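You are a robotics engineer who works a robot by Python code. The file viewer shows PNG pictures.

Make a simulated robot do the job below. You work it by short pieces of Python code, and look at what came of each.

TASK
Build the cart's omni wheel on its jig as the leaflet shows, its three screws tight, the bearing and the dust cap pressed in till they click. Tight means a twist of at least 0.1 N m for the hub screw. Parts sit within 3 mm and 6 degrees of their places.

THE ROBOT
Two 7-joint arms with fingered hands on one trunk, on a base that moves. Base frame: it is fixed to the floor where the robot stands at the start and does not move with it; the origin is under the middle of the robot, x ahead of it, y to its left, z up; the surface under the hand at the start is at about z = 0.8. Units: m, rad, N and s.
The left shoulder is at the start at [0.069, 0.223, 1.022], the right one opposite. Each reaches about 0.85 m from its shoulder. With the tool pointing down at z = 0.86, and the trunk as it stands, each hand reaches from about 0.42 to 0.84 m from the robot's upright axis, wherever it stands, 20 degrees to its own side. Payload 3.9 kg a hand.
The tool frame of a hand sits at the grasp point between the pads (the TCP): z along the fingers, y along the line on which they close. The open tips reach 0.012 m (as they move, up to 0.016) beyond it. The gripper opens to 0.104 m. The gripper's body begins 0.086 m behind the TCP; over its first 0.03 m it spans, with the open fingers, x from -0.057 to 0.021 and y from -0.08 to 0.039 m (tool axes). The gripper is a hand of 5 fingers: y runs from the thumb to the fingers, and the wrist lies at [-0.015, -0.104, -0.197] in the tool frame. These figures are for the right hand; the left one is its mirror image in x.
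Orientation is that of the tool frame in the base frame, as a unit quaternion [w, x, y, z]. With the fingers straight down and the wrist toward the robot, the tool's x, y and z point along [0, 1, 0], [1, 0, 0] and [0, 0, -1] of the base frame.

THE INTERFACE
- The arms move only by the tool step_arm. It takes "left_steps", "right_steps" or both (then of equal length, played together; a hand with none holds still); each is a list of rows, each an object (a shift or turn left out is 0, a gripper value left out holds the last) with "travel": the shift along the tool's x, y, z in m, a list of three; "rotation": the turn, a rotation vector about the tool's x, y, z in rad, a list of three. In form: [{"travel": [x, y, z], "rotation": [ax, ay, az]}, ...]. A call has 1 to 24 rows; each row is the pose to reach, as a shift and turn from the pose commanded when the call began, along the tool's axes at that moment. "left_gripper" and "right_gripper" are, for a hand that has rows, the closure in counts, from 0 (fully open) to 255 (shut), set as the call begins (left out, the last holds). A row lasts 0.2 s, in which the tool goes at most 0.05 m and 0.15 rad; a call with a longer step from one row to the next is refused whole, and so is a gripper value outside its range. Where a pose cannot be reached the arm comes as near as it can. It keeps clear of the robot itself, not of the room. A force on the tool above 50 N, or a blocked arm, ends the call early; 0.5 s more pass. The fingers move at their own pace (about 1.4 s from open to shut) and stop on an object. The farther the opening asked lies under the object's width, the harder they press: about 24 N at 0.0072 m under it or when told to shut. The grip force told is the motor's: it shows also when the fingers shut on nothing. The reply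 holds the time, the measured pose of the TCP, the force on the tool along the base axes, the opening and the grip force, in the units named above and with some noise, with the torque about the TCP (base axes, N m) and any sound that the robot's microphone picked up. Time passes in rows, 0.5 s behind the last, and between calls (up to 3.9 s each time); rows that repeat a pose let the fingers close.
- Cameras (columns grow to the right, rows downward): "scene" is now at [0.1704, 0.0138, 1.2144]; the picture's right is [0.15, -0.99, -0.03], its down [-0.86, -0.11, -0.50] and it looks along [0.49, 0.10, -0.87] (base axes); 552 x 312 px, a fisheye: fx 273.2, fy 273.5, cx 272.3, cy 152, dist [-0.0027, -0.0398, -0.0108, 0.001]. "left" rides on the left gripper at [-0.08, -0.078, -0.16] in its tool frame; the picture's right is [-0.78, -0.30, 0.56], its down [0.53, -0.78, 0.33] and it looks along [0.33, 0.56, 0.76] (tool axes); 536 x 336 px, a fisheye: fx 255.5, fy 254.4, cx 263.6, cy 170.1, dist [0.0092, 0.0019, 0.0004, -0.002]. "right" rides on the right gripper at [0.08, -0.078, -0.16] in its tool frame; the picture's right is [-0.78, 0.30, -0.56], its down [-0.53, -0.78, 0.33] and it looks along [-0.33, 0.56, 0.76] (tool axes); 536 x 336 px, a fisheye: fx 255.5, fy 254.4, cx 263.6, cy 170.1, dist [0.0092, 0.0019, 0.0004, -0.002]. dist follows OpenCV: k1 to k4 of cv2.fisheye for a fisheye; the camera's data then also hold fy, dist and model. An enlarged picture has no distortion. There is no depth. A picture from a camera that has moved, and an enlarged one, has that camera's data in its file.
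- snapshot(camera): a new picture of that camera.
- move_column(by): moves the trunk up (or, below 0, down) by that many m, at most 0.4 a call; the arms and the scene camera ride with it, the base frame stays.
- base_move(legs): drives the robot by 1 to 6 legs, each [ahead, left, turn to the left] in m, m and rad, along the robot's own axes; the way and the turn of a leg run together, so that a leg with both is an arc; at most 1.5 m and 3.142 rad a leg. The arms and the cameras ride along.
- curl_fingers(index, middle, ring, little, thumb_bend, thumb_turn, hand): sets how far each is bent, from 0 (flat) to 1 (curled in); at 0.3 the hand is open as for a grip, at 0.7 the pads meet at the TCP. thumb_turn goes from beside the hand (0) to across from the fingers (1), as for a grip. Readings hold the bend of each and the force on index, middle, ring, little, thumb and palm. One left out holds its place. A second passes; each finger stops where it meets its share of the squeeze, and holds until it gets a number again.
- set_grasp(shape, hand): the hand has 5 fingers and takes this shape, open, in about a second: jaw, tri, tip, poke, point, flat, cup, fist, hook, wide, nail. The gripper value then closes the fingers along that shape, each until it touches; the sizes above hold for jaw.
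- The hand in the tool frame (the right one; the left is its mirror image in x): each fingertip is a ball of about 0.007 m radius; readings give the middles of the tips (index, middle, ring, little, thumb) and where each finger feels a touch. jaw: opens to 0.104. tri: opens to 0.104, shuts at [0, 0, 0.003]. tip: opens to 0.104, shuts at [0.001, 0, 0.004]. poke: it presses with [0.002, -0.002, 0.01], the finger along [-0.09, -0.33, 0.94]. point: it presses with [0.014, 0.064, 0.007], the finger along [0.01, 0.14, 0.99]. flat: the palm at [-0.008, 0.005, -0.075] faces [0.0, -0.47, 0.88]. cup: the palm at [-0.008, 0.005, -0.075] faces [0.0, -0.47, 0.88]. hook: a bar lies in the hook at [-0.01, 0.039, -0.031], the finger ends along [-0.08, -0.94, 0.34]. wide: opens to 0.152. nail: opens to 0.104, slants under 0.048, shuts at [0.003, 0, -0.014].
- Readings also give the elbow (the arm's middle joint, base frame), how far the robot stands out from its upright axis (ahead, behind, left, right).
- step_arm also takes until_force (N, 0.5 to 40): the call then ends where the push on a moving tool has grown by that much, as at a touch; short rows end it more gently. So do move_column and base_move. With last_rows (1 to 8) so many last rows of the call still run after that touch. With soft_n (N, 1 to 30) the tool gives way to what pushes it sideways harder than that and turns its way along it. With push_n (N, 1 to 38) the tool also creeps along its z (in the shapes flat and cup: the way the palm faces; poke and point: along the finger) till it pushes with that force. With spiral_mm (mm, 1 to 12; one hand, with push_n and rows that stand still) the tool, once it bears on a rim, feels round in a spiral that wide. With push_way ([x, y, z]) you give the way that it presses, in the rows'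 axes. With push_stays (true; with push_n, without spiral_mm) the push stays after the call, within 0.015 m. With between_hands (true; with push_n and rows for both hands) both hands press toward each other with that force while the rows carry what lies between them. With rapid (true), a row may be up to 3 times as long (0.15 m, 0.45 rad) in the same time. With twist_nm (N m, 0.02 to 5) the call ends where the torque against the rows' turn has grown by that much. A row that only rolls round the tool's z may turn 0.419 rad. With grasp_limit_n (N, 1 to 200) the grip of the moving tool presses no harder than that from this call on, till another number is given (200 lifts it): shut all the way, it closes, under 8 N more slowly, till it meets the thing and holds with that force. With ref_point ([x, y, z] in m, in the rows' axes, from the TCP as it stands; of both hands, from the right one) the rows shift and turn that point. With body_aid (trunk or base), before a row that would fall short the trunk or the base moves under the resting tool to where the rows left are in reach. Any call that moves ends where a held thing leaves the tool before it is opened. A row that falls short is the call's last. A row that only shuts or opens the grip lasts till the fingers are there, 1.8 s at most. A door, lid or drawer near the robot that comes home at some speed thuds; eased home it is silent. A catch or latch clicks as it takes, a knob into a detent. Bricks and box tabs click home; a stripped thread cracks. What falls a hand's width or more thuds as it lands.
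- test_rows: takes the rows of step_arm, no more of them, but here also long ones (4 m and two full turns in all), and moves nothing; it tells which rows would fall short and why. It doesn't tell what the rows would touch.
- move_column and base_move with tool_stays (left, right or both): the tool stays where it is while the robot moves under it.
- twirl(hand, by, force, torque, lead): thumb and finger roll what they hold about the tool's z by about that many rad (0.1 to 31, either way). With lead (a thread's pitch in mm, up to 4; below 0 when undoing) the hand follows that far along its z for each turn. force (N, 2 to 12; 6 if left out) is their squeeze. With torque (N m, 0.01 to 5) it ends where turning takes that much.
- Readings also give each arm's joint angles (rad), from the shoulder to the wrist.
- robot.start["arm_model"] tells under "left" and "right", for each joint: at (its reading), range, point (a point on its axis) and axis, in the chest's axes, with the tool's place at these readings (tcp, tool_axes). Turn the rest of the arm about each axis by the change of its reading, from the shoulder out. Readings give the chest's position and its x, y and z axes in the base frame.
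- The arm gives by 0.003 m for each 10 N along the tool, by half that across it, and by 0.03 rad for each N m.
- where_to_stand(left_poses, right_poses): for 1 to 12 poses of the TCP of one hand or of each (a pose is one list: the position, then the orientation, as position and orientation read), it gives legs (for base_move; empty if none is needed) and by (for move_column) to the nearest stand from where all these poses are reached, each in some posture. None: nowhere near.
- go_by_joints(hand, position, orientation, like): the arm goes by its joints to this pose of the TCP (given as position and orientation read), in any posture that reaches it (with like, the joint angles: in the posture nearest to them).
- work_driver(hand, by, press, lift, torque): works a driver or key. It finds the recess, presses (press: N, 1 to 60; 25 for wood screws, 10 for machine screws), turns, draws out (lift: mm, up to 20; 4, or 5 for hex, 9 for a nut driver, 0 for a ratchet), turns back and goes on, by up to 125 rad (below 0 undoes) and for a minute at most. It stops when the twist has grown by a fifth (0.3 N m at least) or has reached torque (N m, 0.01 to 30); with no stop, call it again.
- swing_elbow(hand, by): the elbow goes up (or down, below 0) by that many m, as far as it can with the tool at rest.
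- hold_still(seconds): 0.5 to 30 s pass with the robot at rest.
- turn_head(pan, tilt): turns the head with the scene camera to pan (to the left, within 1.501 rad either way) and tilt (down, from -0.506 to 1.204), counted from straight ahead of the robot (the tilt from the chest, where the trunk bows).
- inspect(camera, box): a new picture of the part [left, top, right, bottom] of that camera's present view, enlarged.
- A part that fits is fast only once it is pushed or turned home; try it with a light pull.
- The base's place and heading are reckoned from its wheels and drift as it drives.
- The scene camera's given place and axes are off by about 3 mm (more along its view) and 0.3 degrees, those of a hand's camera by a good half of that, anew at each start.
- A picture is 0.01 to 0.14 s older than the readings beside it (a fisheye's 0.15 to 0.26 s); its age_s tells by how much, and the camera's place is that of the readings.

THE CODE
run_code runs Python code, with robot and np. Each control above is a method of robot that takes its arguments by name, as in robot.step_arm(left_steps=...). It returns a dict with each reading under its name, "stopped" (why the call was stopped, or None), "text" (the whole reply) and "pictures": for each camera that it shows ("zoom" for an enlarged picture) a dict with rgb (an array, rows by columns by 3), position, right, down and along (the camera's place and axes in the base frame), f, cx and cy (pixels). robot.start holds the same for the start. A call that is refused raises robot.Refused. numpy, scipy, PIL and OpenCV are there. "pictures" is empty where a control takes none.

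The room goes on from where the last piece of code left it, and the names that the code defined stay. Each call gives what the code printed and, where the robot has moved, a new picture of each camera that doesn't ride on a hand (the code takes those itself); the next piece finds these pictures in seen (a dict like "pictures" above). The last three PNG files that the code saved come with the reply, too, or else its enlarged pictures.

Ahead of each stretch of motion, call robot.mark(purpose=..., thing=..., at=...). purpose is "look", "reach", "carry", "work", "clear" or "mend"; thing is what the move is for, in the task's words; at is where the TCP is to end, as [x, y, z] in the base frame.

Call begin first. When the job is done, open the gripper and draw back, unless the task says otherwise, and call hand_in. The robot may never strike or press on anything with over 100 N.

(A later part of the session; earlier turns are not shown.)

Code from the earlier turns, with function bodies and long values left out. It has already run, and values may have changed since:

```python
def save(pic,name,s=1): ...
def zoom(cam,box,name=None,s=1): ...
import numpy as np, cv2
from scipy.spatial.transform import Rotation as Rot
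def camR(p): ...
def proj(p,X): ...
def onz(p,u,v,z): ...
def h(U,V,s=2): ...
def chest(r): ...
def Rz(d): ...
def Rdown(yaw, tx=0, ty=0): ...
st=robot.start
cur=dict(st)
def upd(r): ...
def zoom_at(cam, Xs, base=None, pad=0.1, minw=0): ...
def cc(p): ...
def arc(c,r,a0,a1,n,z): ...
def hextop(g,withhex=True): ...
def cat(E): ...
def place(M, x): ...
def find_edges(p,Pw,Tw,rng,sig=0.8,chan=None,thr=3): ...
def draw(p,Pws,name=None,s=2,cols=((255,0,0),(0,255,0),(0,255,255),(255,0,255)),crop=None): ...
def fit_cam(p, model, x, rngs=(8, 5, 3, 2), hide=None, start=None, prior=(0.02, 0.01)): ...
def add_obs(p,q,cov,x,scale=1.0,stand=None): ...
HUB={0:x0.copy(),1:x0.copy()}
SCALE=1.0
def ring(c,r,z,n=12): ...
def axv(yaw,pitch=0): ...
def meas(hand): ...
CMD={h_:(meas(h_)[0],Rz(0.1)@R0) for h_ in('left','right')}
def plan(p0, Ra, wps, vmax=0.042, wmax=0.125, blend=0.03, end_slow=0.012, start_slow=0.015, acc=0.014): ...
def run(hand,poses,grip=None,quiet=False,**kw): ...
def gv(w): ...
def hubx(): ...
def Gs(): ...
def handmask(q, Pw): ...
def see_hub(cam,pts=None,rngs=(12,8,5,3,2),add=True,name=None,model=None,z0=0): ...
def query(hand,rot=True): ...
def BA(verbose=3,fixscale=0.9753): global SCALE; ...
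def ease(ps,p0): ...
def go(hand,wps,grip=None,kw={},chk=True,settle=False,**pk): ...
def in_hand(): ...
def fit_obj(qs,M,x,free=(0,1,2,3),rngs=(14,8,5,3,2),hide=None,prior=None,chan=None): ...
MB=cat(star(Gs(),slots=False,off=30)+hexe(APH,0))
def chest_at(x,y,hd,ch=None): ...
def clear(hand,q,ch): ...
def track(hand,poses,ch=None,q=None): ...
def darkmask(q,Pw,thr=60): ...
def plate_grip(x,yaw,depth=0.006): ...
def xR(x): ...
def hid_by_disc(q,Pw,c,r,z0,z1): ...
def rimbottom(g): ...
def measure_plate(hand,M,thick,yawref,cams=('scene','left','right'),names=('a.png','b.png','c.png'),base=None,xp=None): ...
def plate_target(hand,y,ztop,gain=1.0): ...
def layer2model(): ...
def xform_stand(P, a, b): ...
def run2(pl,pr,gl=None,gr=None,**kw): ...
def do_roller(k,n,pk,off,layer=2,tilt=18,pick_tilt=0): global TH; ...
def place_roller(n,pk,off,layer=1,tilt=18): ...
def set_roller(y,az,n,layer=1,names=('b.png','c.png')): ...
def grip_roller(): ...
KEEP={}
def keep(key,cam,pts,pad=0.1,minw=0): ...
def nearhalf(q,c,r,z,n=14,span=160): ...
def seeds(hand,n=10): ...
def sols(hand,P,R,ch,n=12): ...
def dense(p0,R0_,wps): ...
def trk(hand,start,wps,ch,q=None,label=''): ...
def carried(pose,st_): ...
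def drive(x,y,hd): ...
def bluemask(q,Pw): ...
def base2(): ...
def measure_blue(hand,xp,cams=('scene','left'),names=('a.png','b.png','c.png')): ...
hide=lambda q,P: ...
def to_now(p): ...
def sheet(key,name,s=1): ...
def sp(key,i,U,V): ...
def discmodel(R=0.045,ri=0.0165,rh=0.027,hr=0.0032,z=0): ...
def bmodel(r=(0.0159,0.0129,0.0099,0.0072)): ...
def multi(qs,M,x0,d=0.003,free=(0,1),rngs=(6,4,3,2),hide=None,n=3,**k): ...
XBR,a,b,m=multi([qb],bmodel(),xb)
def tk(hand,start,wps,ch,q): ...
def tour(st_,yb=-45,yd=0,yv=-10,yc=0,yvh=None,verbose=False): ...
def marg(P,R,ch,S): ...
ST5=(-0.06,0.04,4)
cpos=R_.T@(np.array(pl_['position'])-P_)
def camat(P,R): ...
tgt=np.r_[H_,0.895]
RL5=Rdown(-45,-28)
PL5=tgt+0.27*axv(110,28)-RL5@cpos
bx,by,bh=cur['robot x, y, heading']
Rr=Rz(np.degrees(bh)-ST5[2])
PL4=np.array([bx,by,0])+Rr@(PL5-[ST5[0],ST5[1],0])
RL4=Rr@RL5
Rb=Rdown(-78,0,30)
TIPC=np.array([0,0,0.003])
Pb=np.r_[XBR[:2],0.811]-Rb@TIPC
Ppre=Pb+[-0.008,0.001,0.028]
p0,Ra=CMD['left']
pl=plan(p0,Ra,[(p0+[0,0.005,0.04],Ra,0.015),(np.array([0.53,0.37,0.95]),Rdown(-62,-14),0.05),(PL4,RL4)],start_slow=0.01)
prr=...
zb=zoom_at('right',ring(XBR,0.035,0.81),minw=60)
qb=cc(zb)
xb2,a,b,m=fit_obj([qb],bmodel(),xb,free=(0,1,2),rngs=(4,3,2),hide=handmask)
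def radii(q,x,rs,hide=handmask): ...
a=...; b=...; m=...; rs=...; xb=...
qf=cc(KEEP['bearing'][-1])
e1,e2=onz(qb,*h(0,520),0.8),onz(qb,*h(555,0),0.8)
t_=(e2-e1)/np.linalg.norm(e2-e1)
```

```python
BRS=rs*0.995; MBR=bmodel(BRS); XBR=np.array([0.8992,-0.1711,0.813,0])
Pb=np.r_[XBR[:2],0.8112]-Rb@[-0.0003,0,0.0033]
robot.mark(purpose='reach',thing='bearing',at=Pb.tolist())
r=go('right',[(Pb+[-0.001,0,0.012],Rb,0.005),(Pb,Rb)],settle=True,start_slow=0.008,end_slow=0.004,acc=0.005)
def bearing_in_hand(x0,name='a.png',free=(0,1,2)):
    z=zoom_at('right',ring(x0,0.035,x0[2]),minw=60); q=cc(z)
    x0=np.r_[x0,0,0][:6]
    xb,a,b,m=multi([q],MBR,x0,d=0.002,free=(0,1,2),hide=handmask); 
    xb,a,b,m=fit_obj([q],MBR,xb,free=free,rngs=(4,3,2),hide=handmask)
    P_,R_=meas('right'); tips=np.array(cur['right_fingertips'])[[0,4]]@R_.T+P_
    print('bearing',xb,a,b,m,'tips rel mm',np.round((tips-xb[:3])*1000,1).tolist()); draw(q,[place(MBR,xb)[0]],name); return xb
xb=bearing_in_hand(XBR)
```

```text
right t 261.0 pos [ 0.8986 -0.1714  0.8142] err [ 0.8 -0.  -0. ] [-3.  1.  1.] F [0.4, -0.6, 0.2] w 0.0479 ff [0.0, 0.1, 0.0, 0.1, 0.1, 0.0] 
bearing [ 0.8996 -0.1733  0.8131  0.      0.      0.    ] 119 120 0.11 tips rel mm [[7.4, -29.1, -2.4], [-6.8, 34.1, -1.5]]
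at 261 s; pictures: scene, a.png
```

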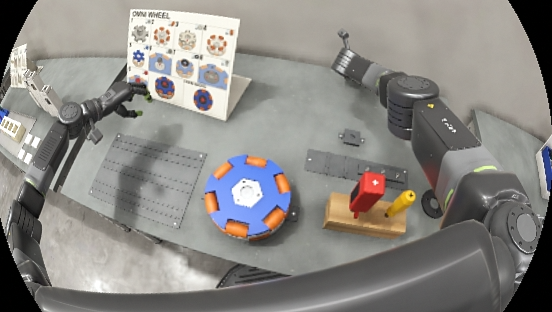

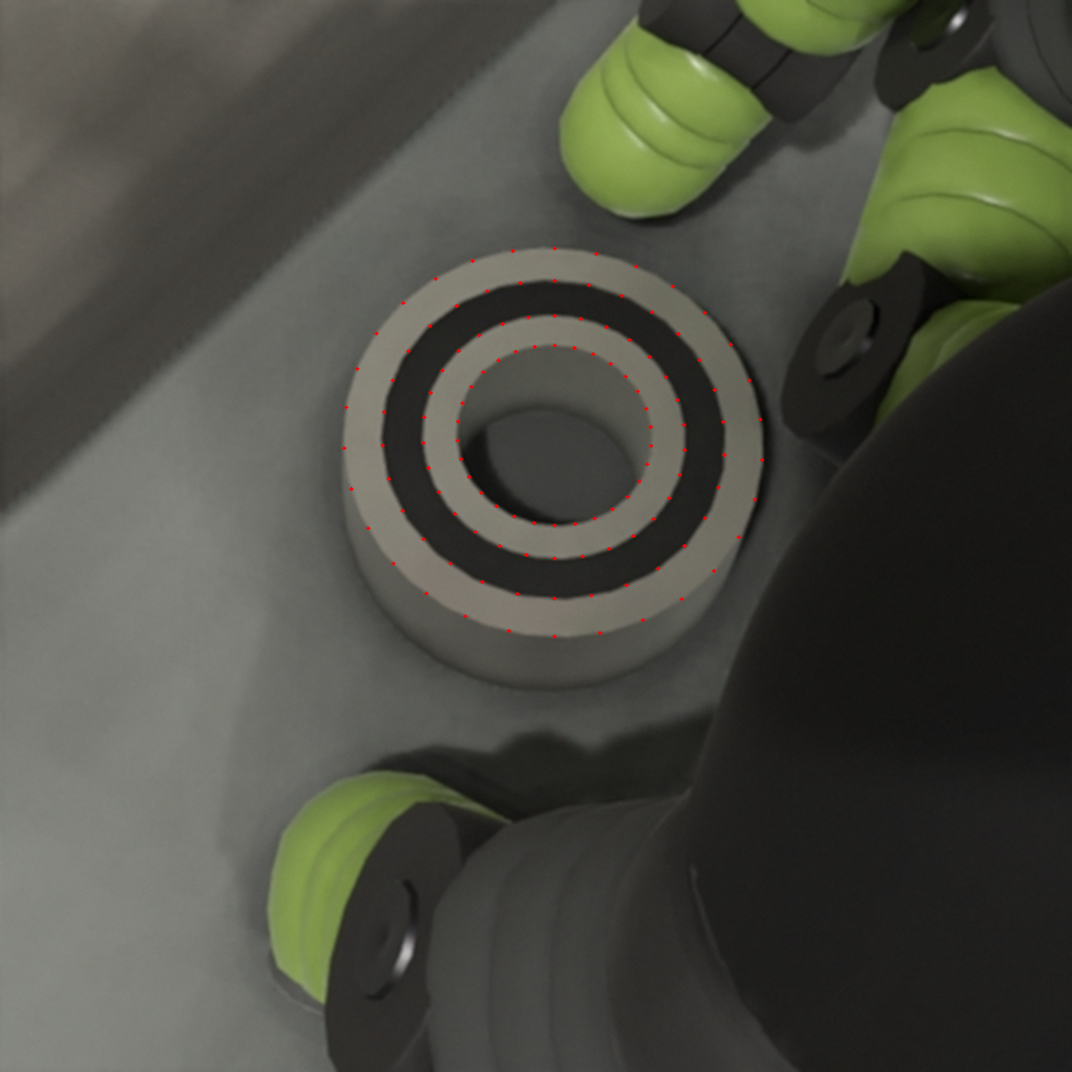

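```python
Pb2=Pb+0.0015*Rb[:,1]+[-0.0004,0,0]
r=run('right',[(Pb2,Rb)]*5,grip=255,grasp_limit_n=10)
print(cur['right_finger_force'],[l for l in r['text'].split('\n') if 'touch' in l])
xb=bearing_in_hand(xb)
```

```text
right t 262.5 pos [ 0.8988 -0.1719  0.8146] err [1.  1.  0.4] [-5.  0.  1.] F [0.1, 0.7, 0.2] w 0.0265 ff [8.5, 0.1, 0.0, 0.0, 8.3, 0.1] 
9.8 ['right_touch: [[0.0008, 0.0154, 0.0044], -, -, -, [0.0003, -0.0154, 0.0035]]']
bearing [ 0.8989 -0.1727  0.8117  0.      0.      0.    ] 111 112 0.12 tips rel mm [[6.0, -17.7, -0.3], [-3.1, 21.6, -0.3]]
at 262 s; pictures: scene, a.png
```

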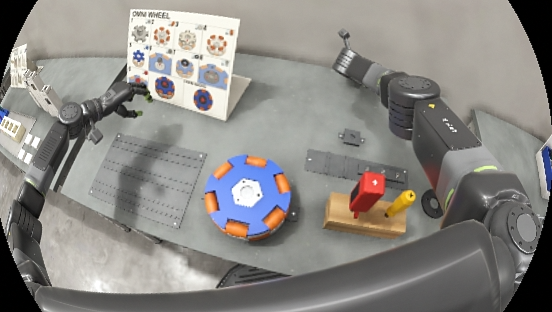

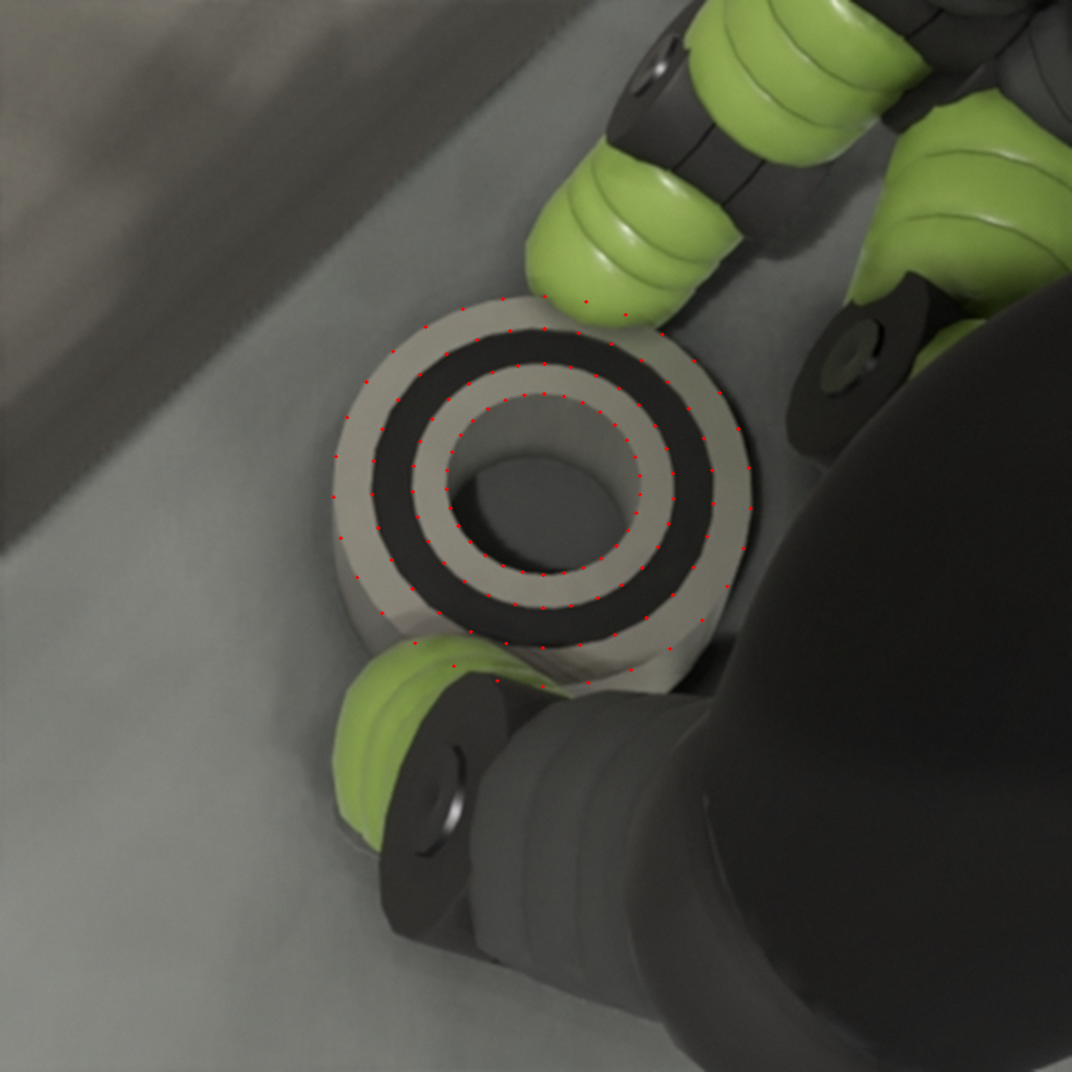

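```python
P_,R_=meas('right'); BH=R_.T@(xb[:3]-P_); print(BH)
PR5=np.array([0.52,0.0,1.02]); RR5=Rdown(-40,0,30)
PR4=np.array([bx,by,0])+Rr@(PR5-[ST5[0],ST5[1],0]); RR4=Rr@RR5; print(PR4)
p0=CMD['right'][0]
wps=[(p0+[-0.002,0,0.022],Rb,0.01),(p0+[-0.07,0.04,0.09],Rdown(-70,0,30),0.04),(PR4,RR4)]
q=trk('right',CMD['right'],wps,chest(cur))
print([round(clear('right',q,chest_at(bx+t*(ST5[0]-bx),by+t*(ST5[1]-by),np.degrees(bh)+t*(ST5[2]-np.degrees(bh)))),3) for t in(0,.25,.5,.75,1)])
robot.mark(purpose='carry',thing='bearing',at=[0.4316,0.1482,0.895])
r=go('right',wps,start_slow=0.006,acc=0.009,vmax=0.036,settle=True)
print(cur['right_joint angles'],cur['right_elbow'])
P_,R_=meas('right'); xb=bearing_in_hand(np.r_[P_+R_@BH,0],free=(0,1,2,4,5)); print(R_.T@(xb[:3]-P_),np.degrees(xb[4:]))
```

```text
[-0.0015  0.0008  0.0025]
[0.718  0.1411 1.02  ]
   right  maxerr 0.0000 minmarg 0.30 minclear 0.107 end [ 1.5   0.5  -1.7   1.73 -2.48  1.36 -0.79] [ 0.53 -0.2   1.23]
[np.float64(0.157), np.float64(0.125), np.float64(0.104), np.float64(0.081), np.float64(0.031)]
right t 267.1 pos [0.7209 0.1415 1.02  ] err [2.9 0.4 0. ] [-3. -2. -0.] F [-0.4, 0.5, -1.5] w 0.0261 ff [9.7, 0.0, 0.0, 0.0, 9.7, 0.0] 
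[1.492, 0.504, -1.698, 1.733, -2.489, 1.36, -0.798] [0.5302, -0.2035, 1.2326]
bearing [0.7192 0.1427 1.0187 0.     0.0006 0.0109] 103 104 0.09 tips rel mm [[19.5, -9.0, -2.0], [-15.8, 10.5, -1.9]]
[-0.0004 -0.002   0.0012] [0.0362 0.6255]
at 267 s; pictures: scene, a.png
```

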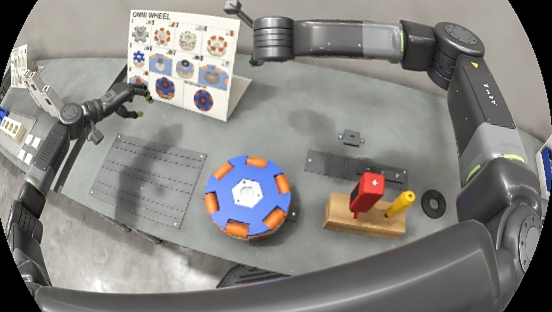

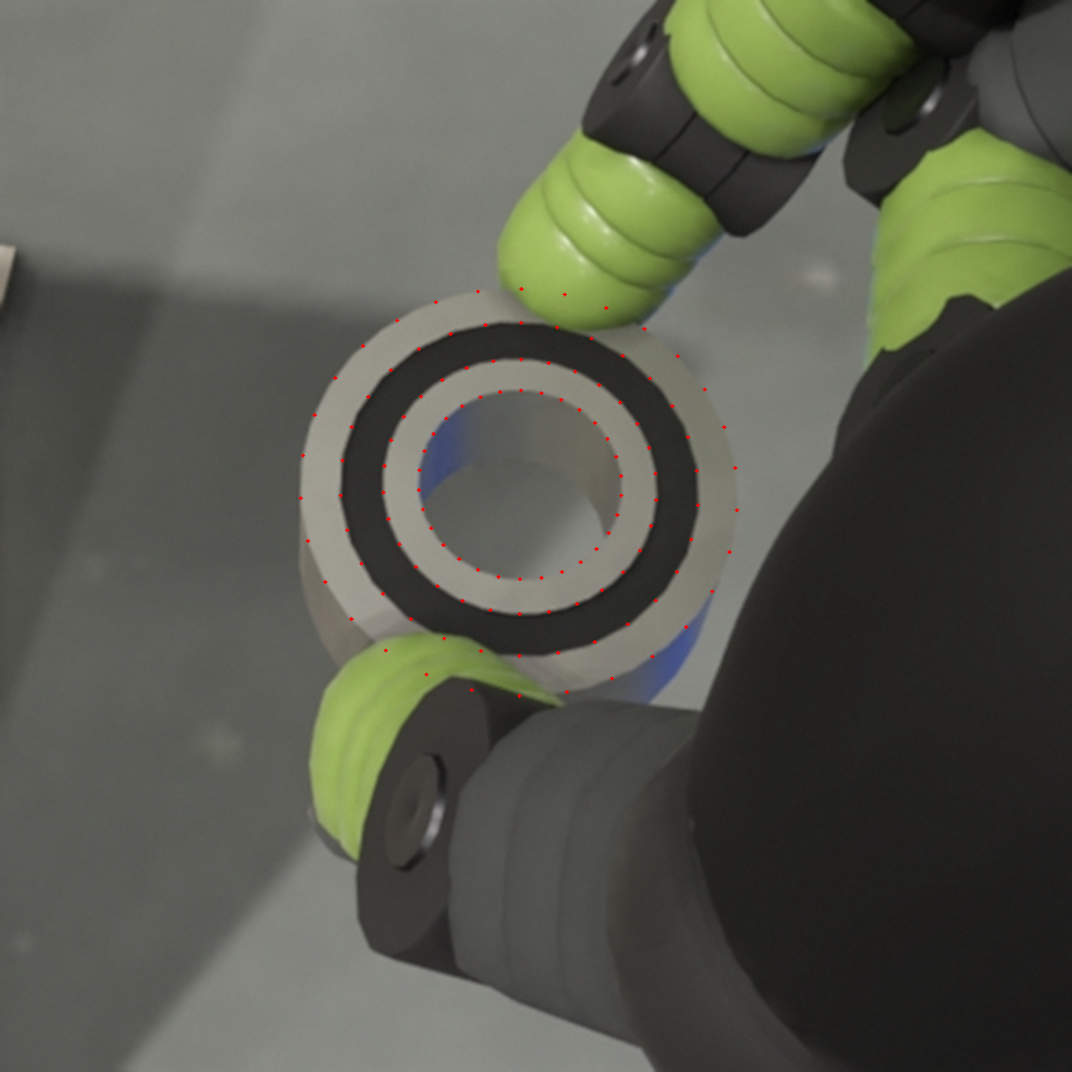

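```python
P_,R_=meas('right'); BH=R_.T@(xb[:3]-P_); BN=R_.T@xR(xb)[:,2]
ST5=(-0.055,0.05,5); q=np.array(cur['right_joint angles'])
print([round(clear('right',q,chest_at(bx+t*(ST5[0]-bx),by+t*(ST5[1]-by),np.degrees(bh)+t*(ST5[2]-np.degrees(bh)))),3) for t in(0,.25,.5,.75,1)])
p,q_=see_hub('scene',model=cat(hextop(Gs(),False)+[(MB[0]@Rz(0.31).T+[0.0002,-0.0002,0.046],MB[1]@Rz(0.31).T)]),z0=0.046,add=False,name='a.png')
r=upd(robot.base_move(legs=[drive(*ST5)])); print(r['stopped'],r['robot x, y, heading'],[l for l in r['text'].split('\n') if l.split(':')[0] not in st and 'touch' not in l])
for hd in('left','right'): CMD[hd]=query(hd); print(CMD[hd][0],meas(hd)[0])
save(robot.snapshot(camera='left')['pictures']['left'],'b.png',2); save(robot.snapshot(camera='right')['pictures']['right'],'c.png',2)
```

```text
[np.float64(0.157), np.float64(0.126), np.float64(0.105), np.float64(0.092), np.float64(0.046)]
scene hub fit 230 271 0.11 shift mm [ 0.35  0.48 -0.02] rot mrad [ 0.8 -0.1  1.6]
None [-0.057, 0.0484, 0.079] []
[0.5047 0.3444 0.9179] [0.5045 0.3447 0.9168]
[0.5231 0.0166 1.0204] [0.5244 0.0168 1.0208]
at 269 s; pictures: scene, a.png, b.png, c.png
```

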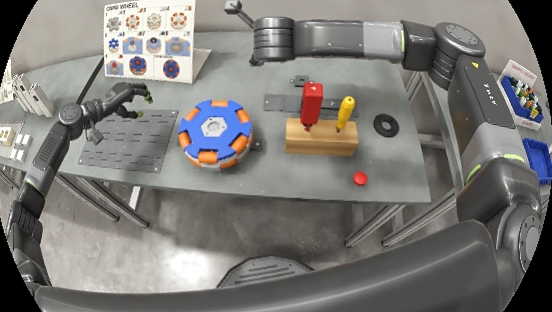

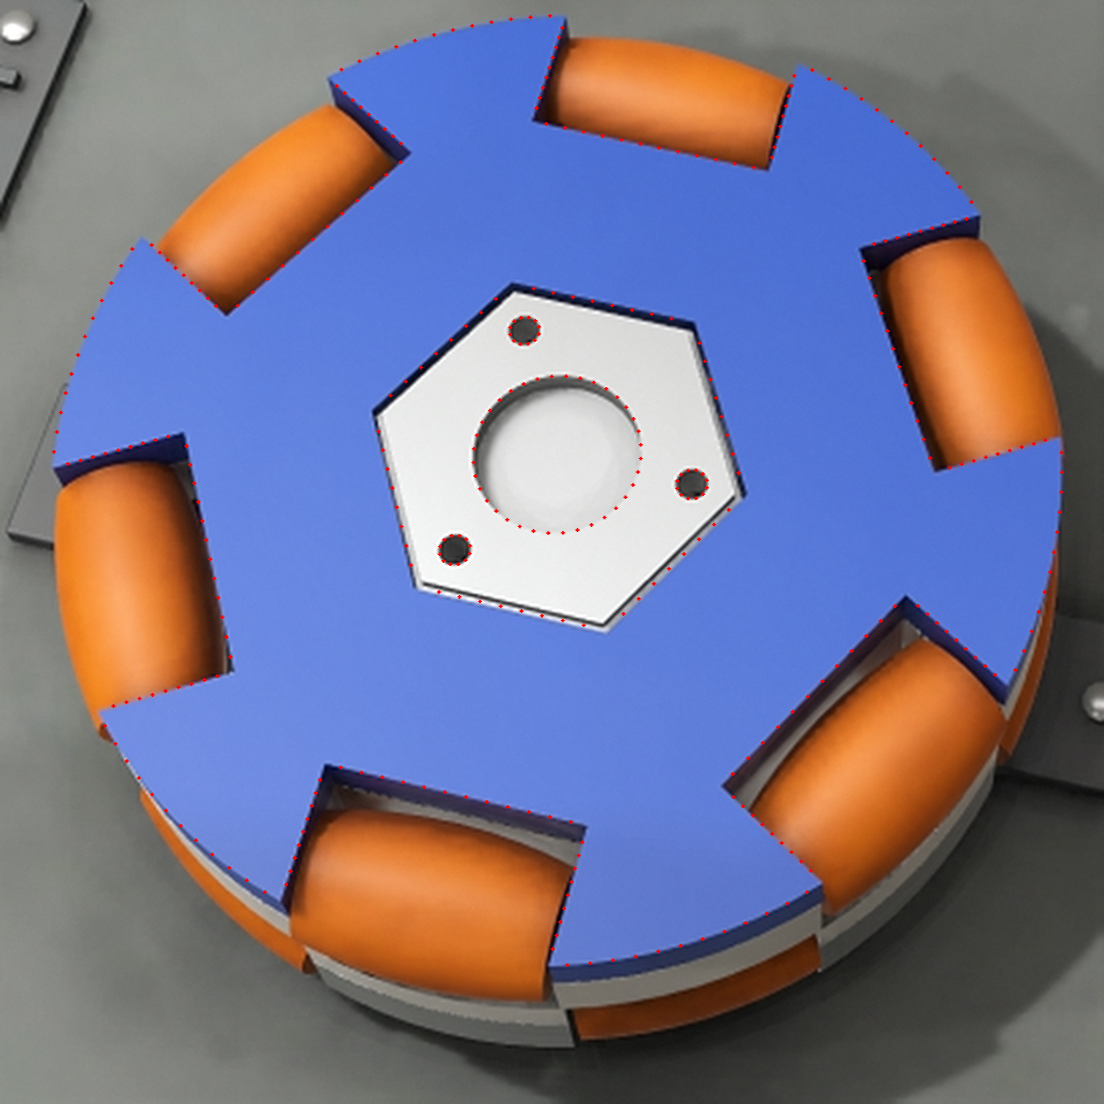

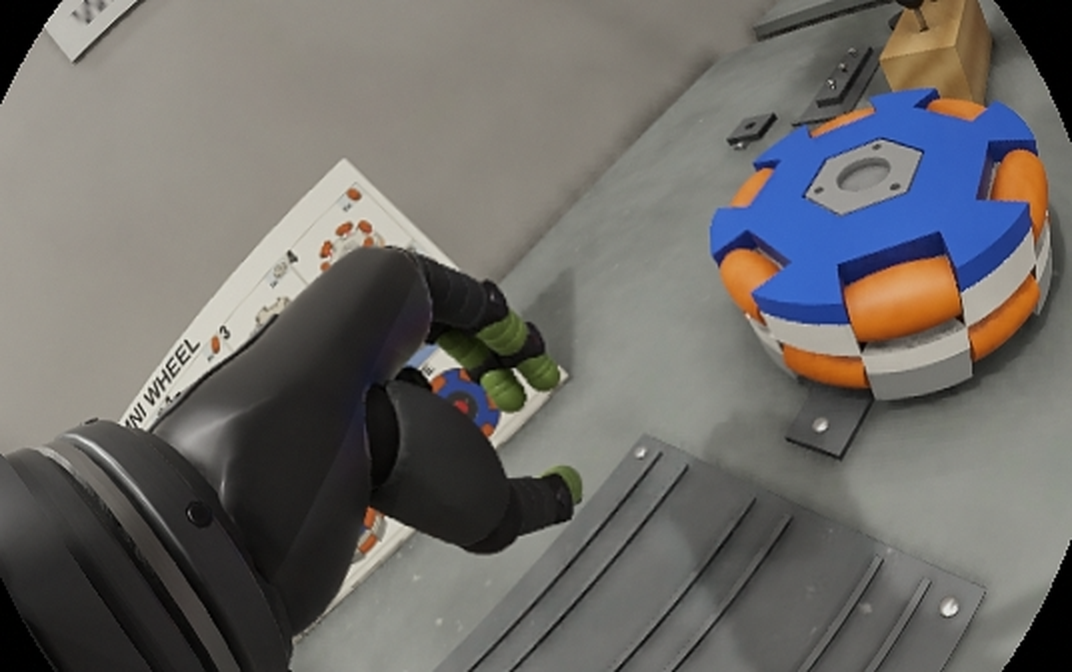

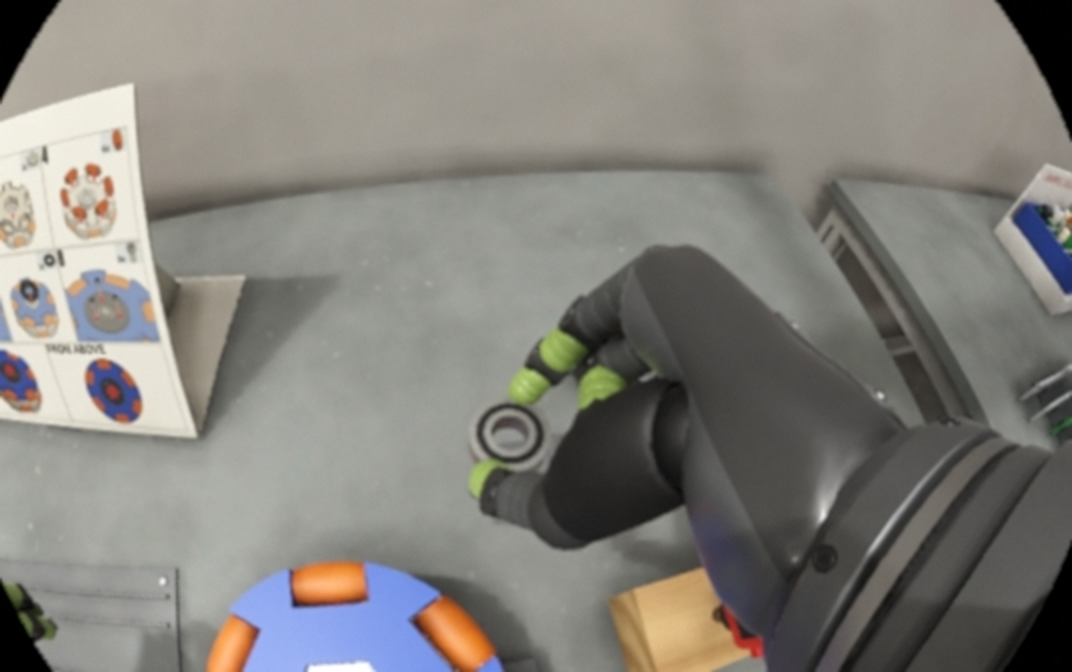

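```python
boff=Rz(-19.45)@np.array([0.00024,-0.00017,0.046])
MBL=(MB[0]@Rz(0.31).T+boff,MB[1]@Rz(0.31).T); M3=cat(hextop(Gs(),False)+[MBL])
STAND=5; HUB[5]=HUB[4].copy()
p,q_=see_hub('scene',model=M3,z0=0.046,name='a.png',rngs=(30,20,12,8,5,3,2),add=False)
q0=cc(p); x=hubx(); dR=camR(q0).T@camR(q_); hc=q0['position']+dR@(x[:3]-q_['position']); HUB[5][:2]=hc[:2]; HUB[5][3]+=np.degrees(Rot.from_matrix(dR).as_rotvec()[2]); print(HUB[5])
p,q_=see_hub('left',model=M3,z0=0.046,name='b.png',rngs=(20,12,8,5,3,2),add=False)
x=hubx(); ZT=x[2]+0.0459
for yw in(-30,-20,-10):
    Rt=Rdown(yw,0,30); Pt=np.r_[x[:2],ZT+0.012+0.007]-Rt@BH
    trk('right',CMD['right'],[(Pt+[0.02,-0.02,0.06],Rt),(Pt,Rt)],chest(cur),label=str(yw))
```

```text
scene hub fit 252 288 0.09 shift mm [ 2.27 -1.33 -0.36] rot mrad [-0.1  1.5 -2.1]
[ 0.4339  0.1469  0.8344 19.3243]
left hub fit 78 167 0.63 shift mm [ 5.83 -6.82 -1.97] rot mrad [ -85.5 -107.   107.9]
   right -30 maxerr 0.0000 minmarg 0.13 minclear 0.047 end [ 1.27  0.18 -1.83  1.62 -2.73  1.36 -0.61] [ 0.28 -0.19  1.16]
   right -20 maxerr 0.0000 minmarg 0.11 minclear 0.046 end [ 1.27  0.25 -1.83  1.65 -2.76  1.2  -0.74] [ 0.28 -0.21  1.16]
   right -10 maxerr 0.0000 minmarg 0.11 minclear 0.044 end [ 1.28  0.31 -1.83  1.66 -2.75  1.03 -0.9 ] [ 0.28 -0.23  1.16]
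at 269 s; pictures: a.png, b.png
```

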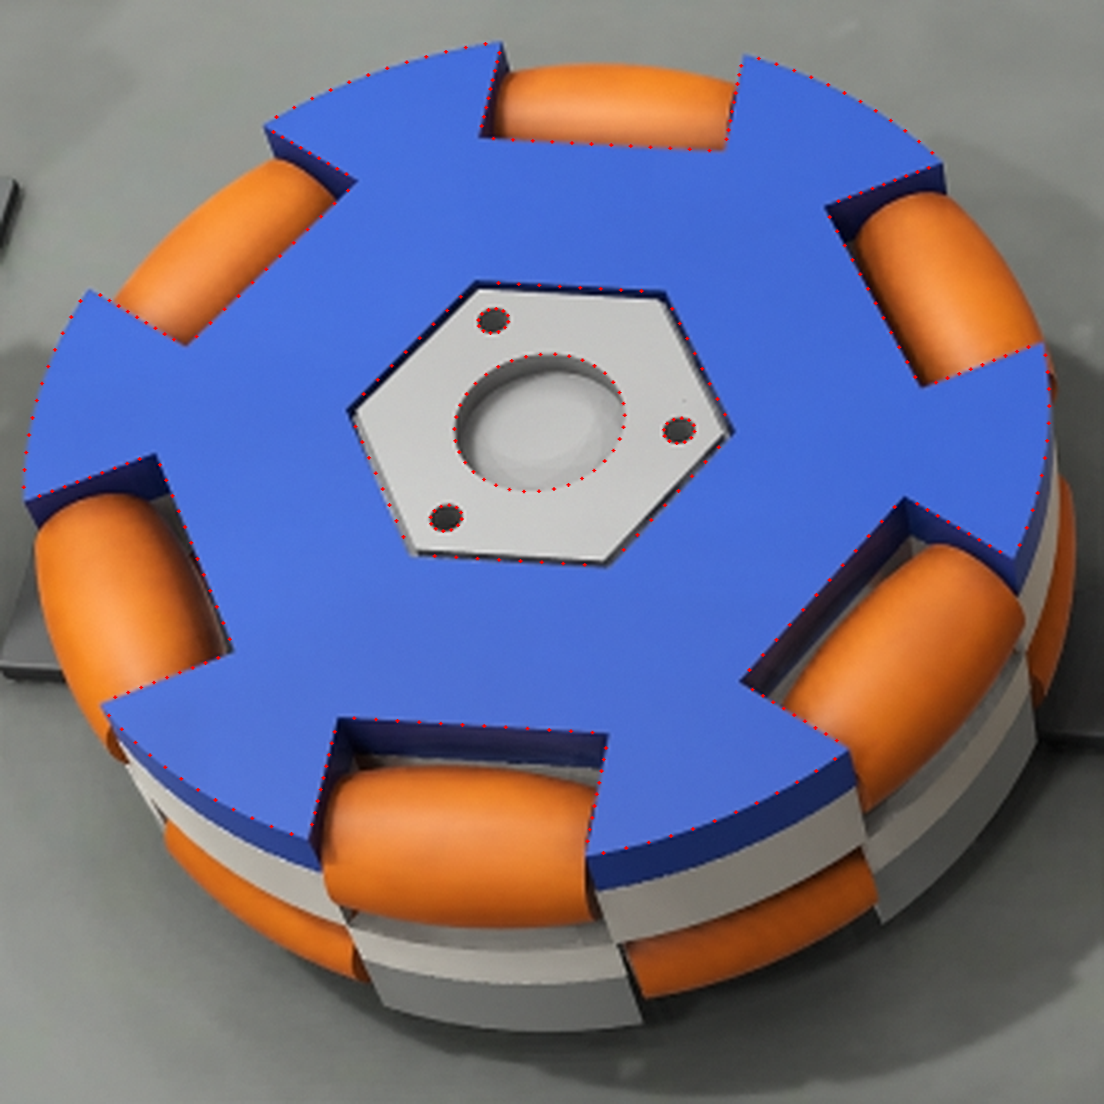

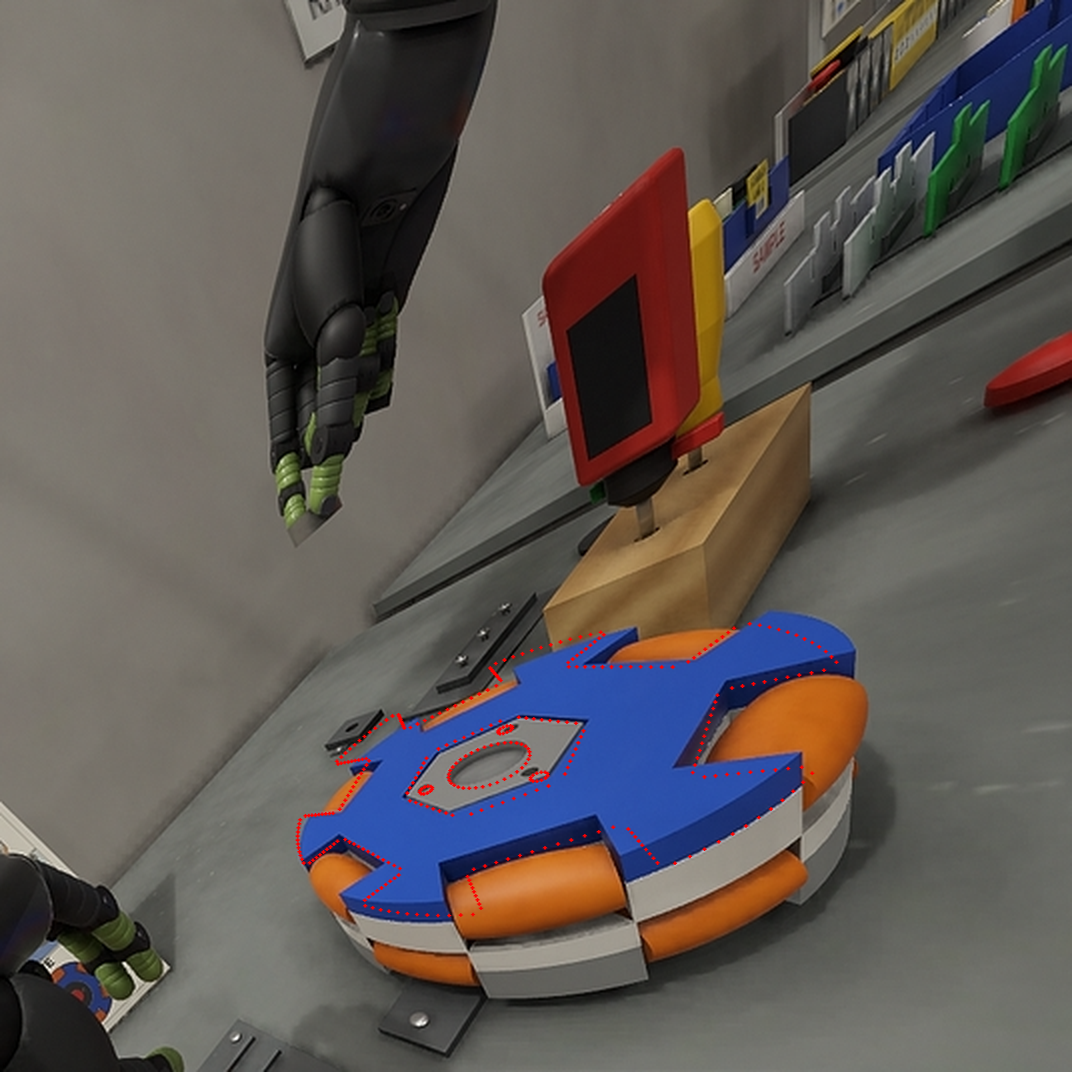

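```python
Rt=Rdown(-25,0,30); Pt=np.r_[x[:2],ZT+0.012+0.007]-Rt@BH
robot.mark(purpose='carry',thing='bearing',at=(Pt-[0,0,0.008]).tolist())
r=go('right',[(Pt+[0.015,-0.015,0.055],Rt,0.035),(Pt+[0,0,0.015],Rt,0.008),(Pt,Rt)],start_slow=0.008,end_slow=0.004,acc=0.008,vmax=0.034,settle=True)
print(cur['right_joint angles'],cur['right_elbow'],clear('right',np.array(cur['right_joint angles']),chest(cur)))
def hubcam(cam,R=0.085,hide2=None,model=None,rngs=(14,8,5,3,2),prior=(0.003,0.003),add=False,name=None,start=None):
    x=hubx(); p=zoom_at(cam,ring(x,R,x[2]+0.046),pad=0.03); M=model or M3
    hide=lambda q,P:handmask(q,P)|darkmask(q,P,22)|(hide2(q,P) if hide2 else False)
    q,cov,a,b,m=fit_cam(p,M,x,rngs=rngs,hide=hide,prior=prior); q0=cc(p); c3=x[:3]+[0,0,0.046]
    dR=camR(q0).T@camR(q); hc=q0['position']+dR@(c3-q['position'])
    print(cam,'hub fit',a,b,round(m,2),'shift mm',np.round((hc-c3)*1000,2),'rot mrad',np.round(Rot.from_matrix(dR).as_rotvec()*1000,1))
    if add and a>100: add_obs(p,q,cov,x,scale=SCALE)
    if name: draw(q,[place(M,x)[0]],name)
    q['_corr']=(dR,q0['position'],q['position']); return q
for cam,nm in zip(('scene','left','right'),('a.png','b.png','c.png')): hubcam(cam,name=nm)
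```

```text
right t 271.9 pos [0.4344 0.1478 0.8996] err [-1.3  2.  -0.9] [2. 4. 1.] F [-0.1, -0.2, -0.4] w 0.0255 ff [9.3, 0.1, 0.1, 0.0, 9.3, 0.0] 
[1.269, 0.222, -1.829, 1.649, -2.749, 1.281, -0.675] [0.2821, -0.1988, 1.1581] 0.06781721683201107
scene hub fit 117 152 0.14 shift mm [-0.5   0.01 -0.08] rot mrad [ 0.4  0.2 -0.1]
left hub fit 196 227 0.08 shift mm [-1.06 -0.75  1.11] rot mrad [ 1.2 -0.7  1.5]
right hub fit 152 184 0.2 shift mm [ 0.35  0.54 -0.32] rot mrad [-2.8  3.5  1. ]
at 272 s; pictures: scene, a.png, b.png, c.png
```

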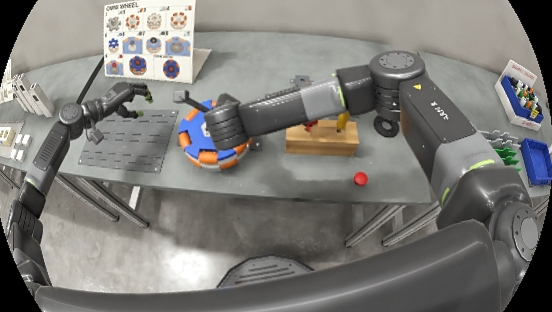

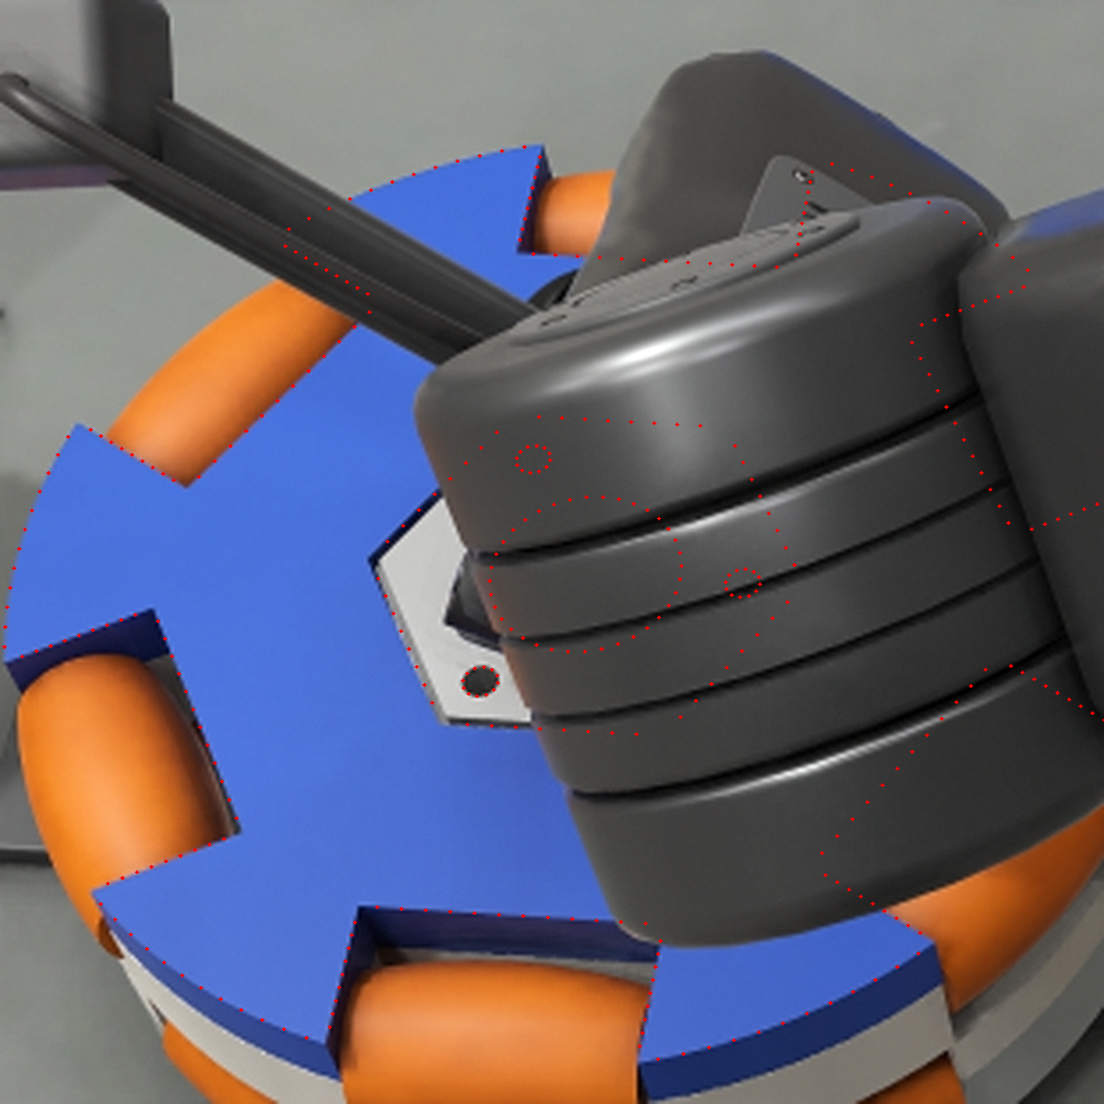

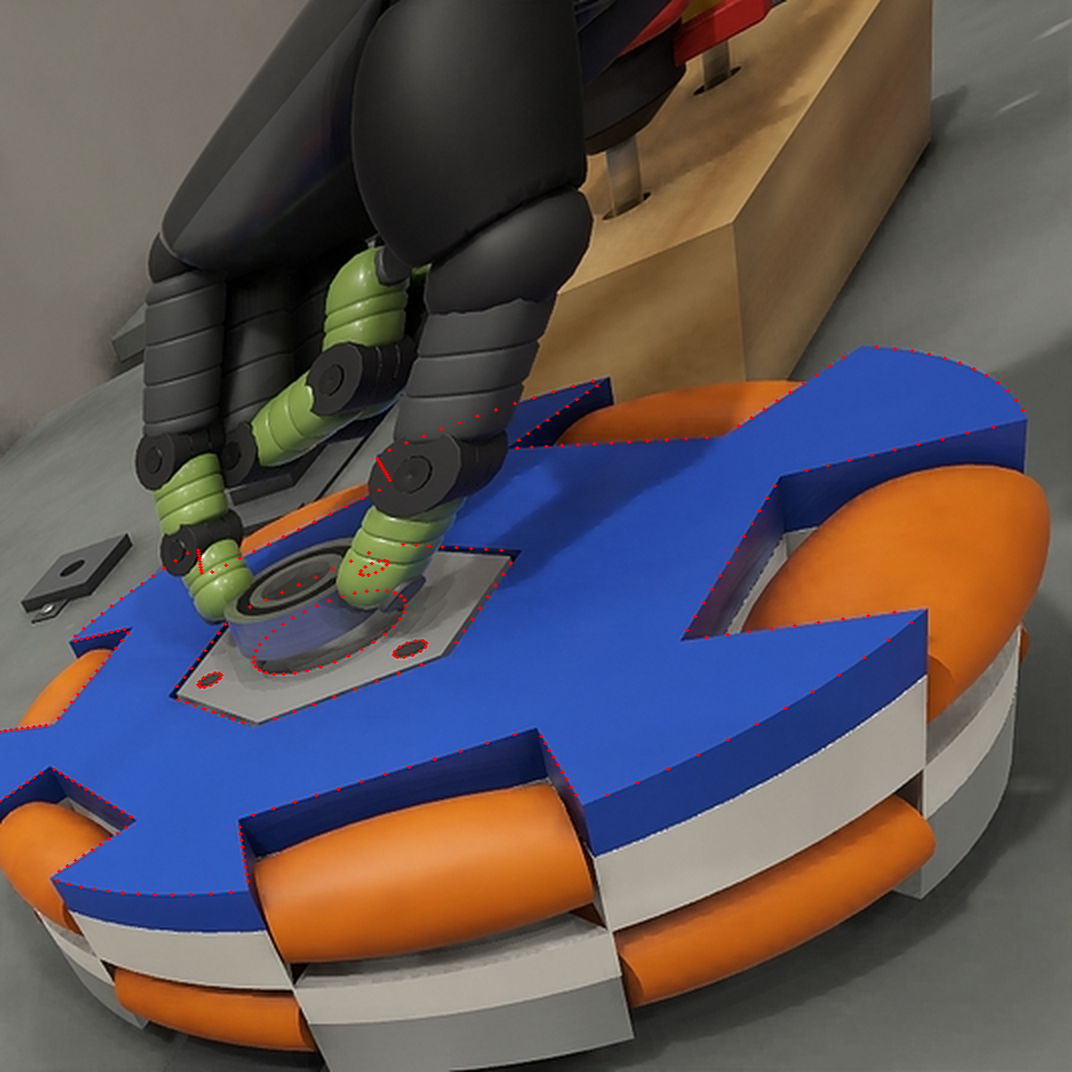

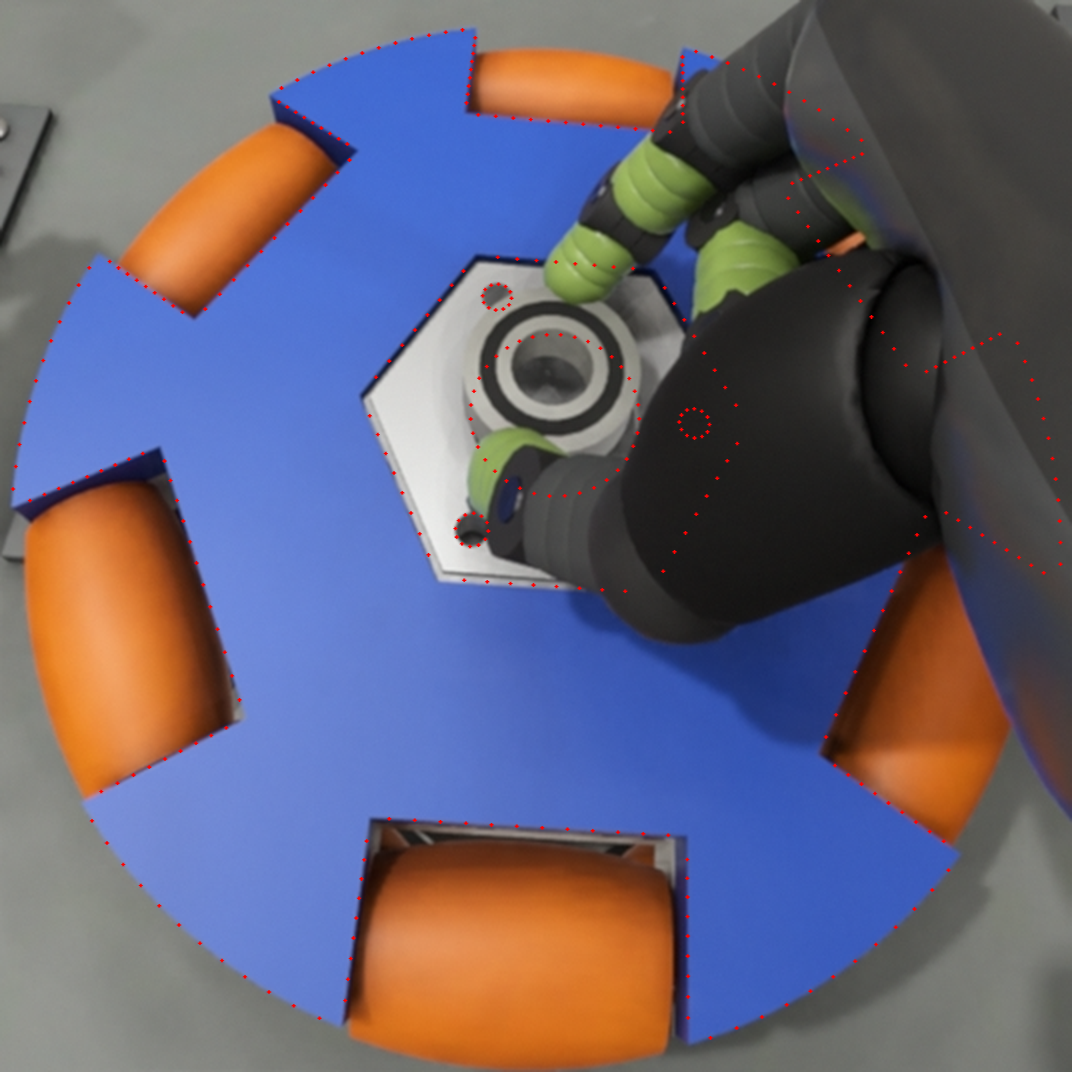

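```python
def close(cam,q,pts,minw=50,pad=0.1):
    z=zoom_at(cam,pts,minw=minw,pad=pad)
    for k_ in('position','right','down','along'): z[k_]=q[k_]
    return z
def measure_bearing(x0=None,cams=('right','left'),names=('a.png','b.png'),add=False):
    x=hubx(); P_,R_=meas('right'); x0=np.r_[P_+R_@BH,0,0,0] if x0 is None else np.array(x0,float); qs=[]
    for cam in cams:
        q=hubcam(cam,add=add,hide2=lambda q,P:hid_by_disc(q,P,x0,0.018,x0[2]-0.012,x0[2]),rngs=(10,6,4,3,2)); qs.append(close(cam,q,ring(x0,0.032,x0[2]-0.006),minw=55))
    y,a,b,m=multi(qs[:1],MBR,x0,d=0.002,free=(0,1,2),hide=handmask); print(' first',np.round((y[:3]-x[:3]-[0,0,0.0459])*1000,2),a,b,m)
    y,a,b,m=fit_obj(qs,MBR,y,free=(0,1,2,4,5),rngs=(8,5,3,2),hide=handmask)
    n=xR(y)[:,2]; bot=y[:3]-0.012*n
    print(' top off mm',np.round((y[:3]-x[:3]-[0,0,0.0459])*1000,2),'bottom',np.round((bot-x[:3]-[0,0,0.0459])*1000,2),'tilt',np.round(np.degrees(y[4:]),2),a,b,m)
    for q,nm in zip(qs,names): draw(q,[place(MBR,y)[0],place(hextop_(),x)[0],place(cat([arc([0,0],0.016,0,350,36,-0.012)]),y)[0]],nm)
    return y,bot
def hextop_(): return cat(hextop(Gs(),False))
y,bot=measure_bearing(add=True); BA(0)
```

```text
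right hub fit 152 174 0.19 shift mm [ 0.37  0.55 -0.26] rot mrad [-3.4  4.   1.2]
left hub fit 194 223 0.08 shift mm [-1.06 -0.75  1.11] rot mrad [ 1.2 -0.7  1.4]
 first [ 1.76  1.43 17.72] 103 104 0.14
 top off mm [ 1.71  1.44 17.88] bottom [1.63 1.54 5.88] tilt [0.5  0.41] 183 190 0.14
hub [ 0.4336  0.1466  0.8345 19.4232] sd [0.8 0.8 0.6]
at 272 s; pictures: a.png, b.png
```

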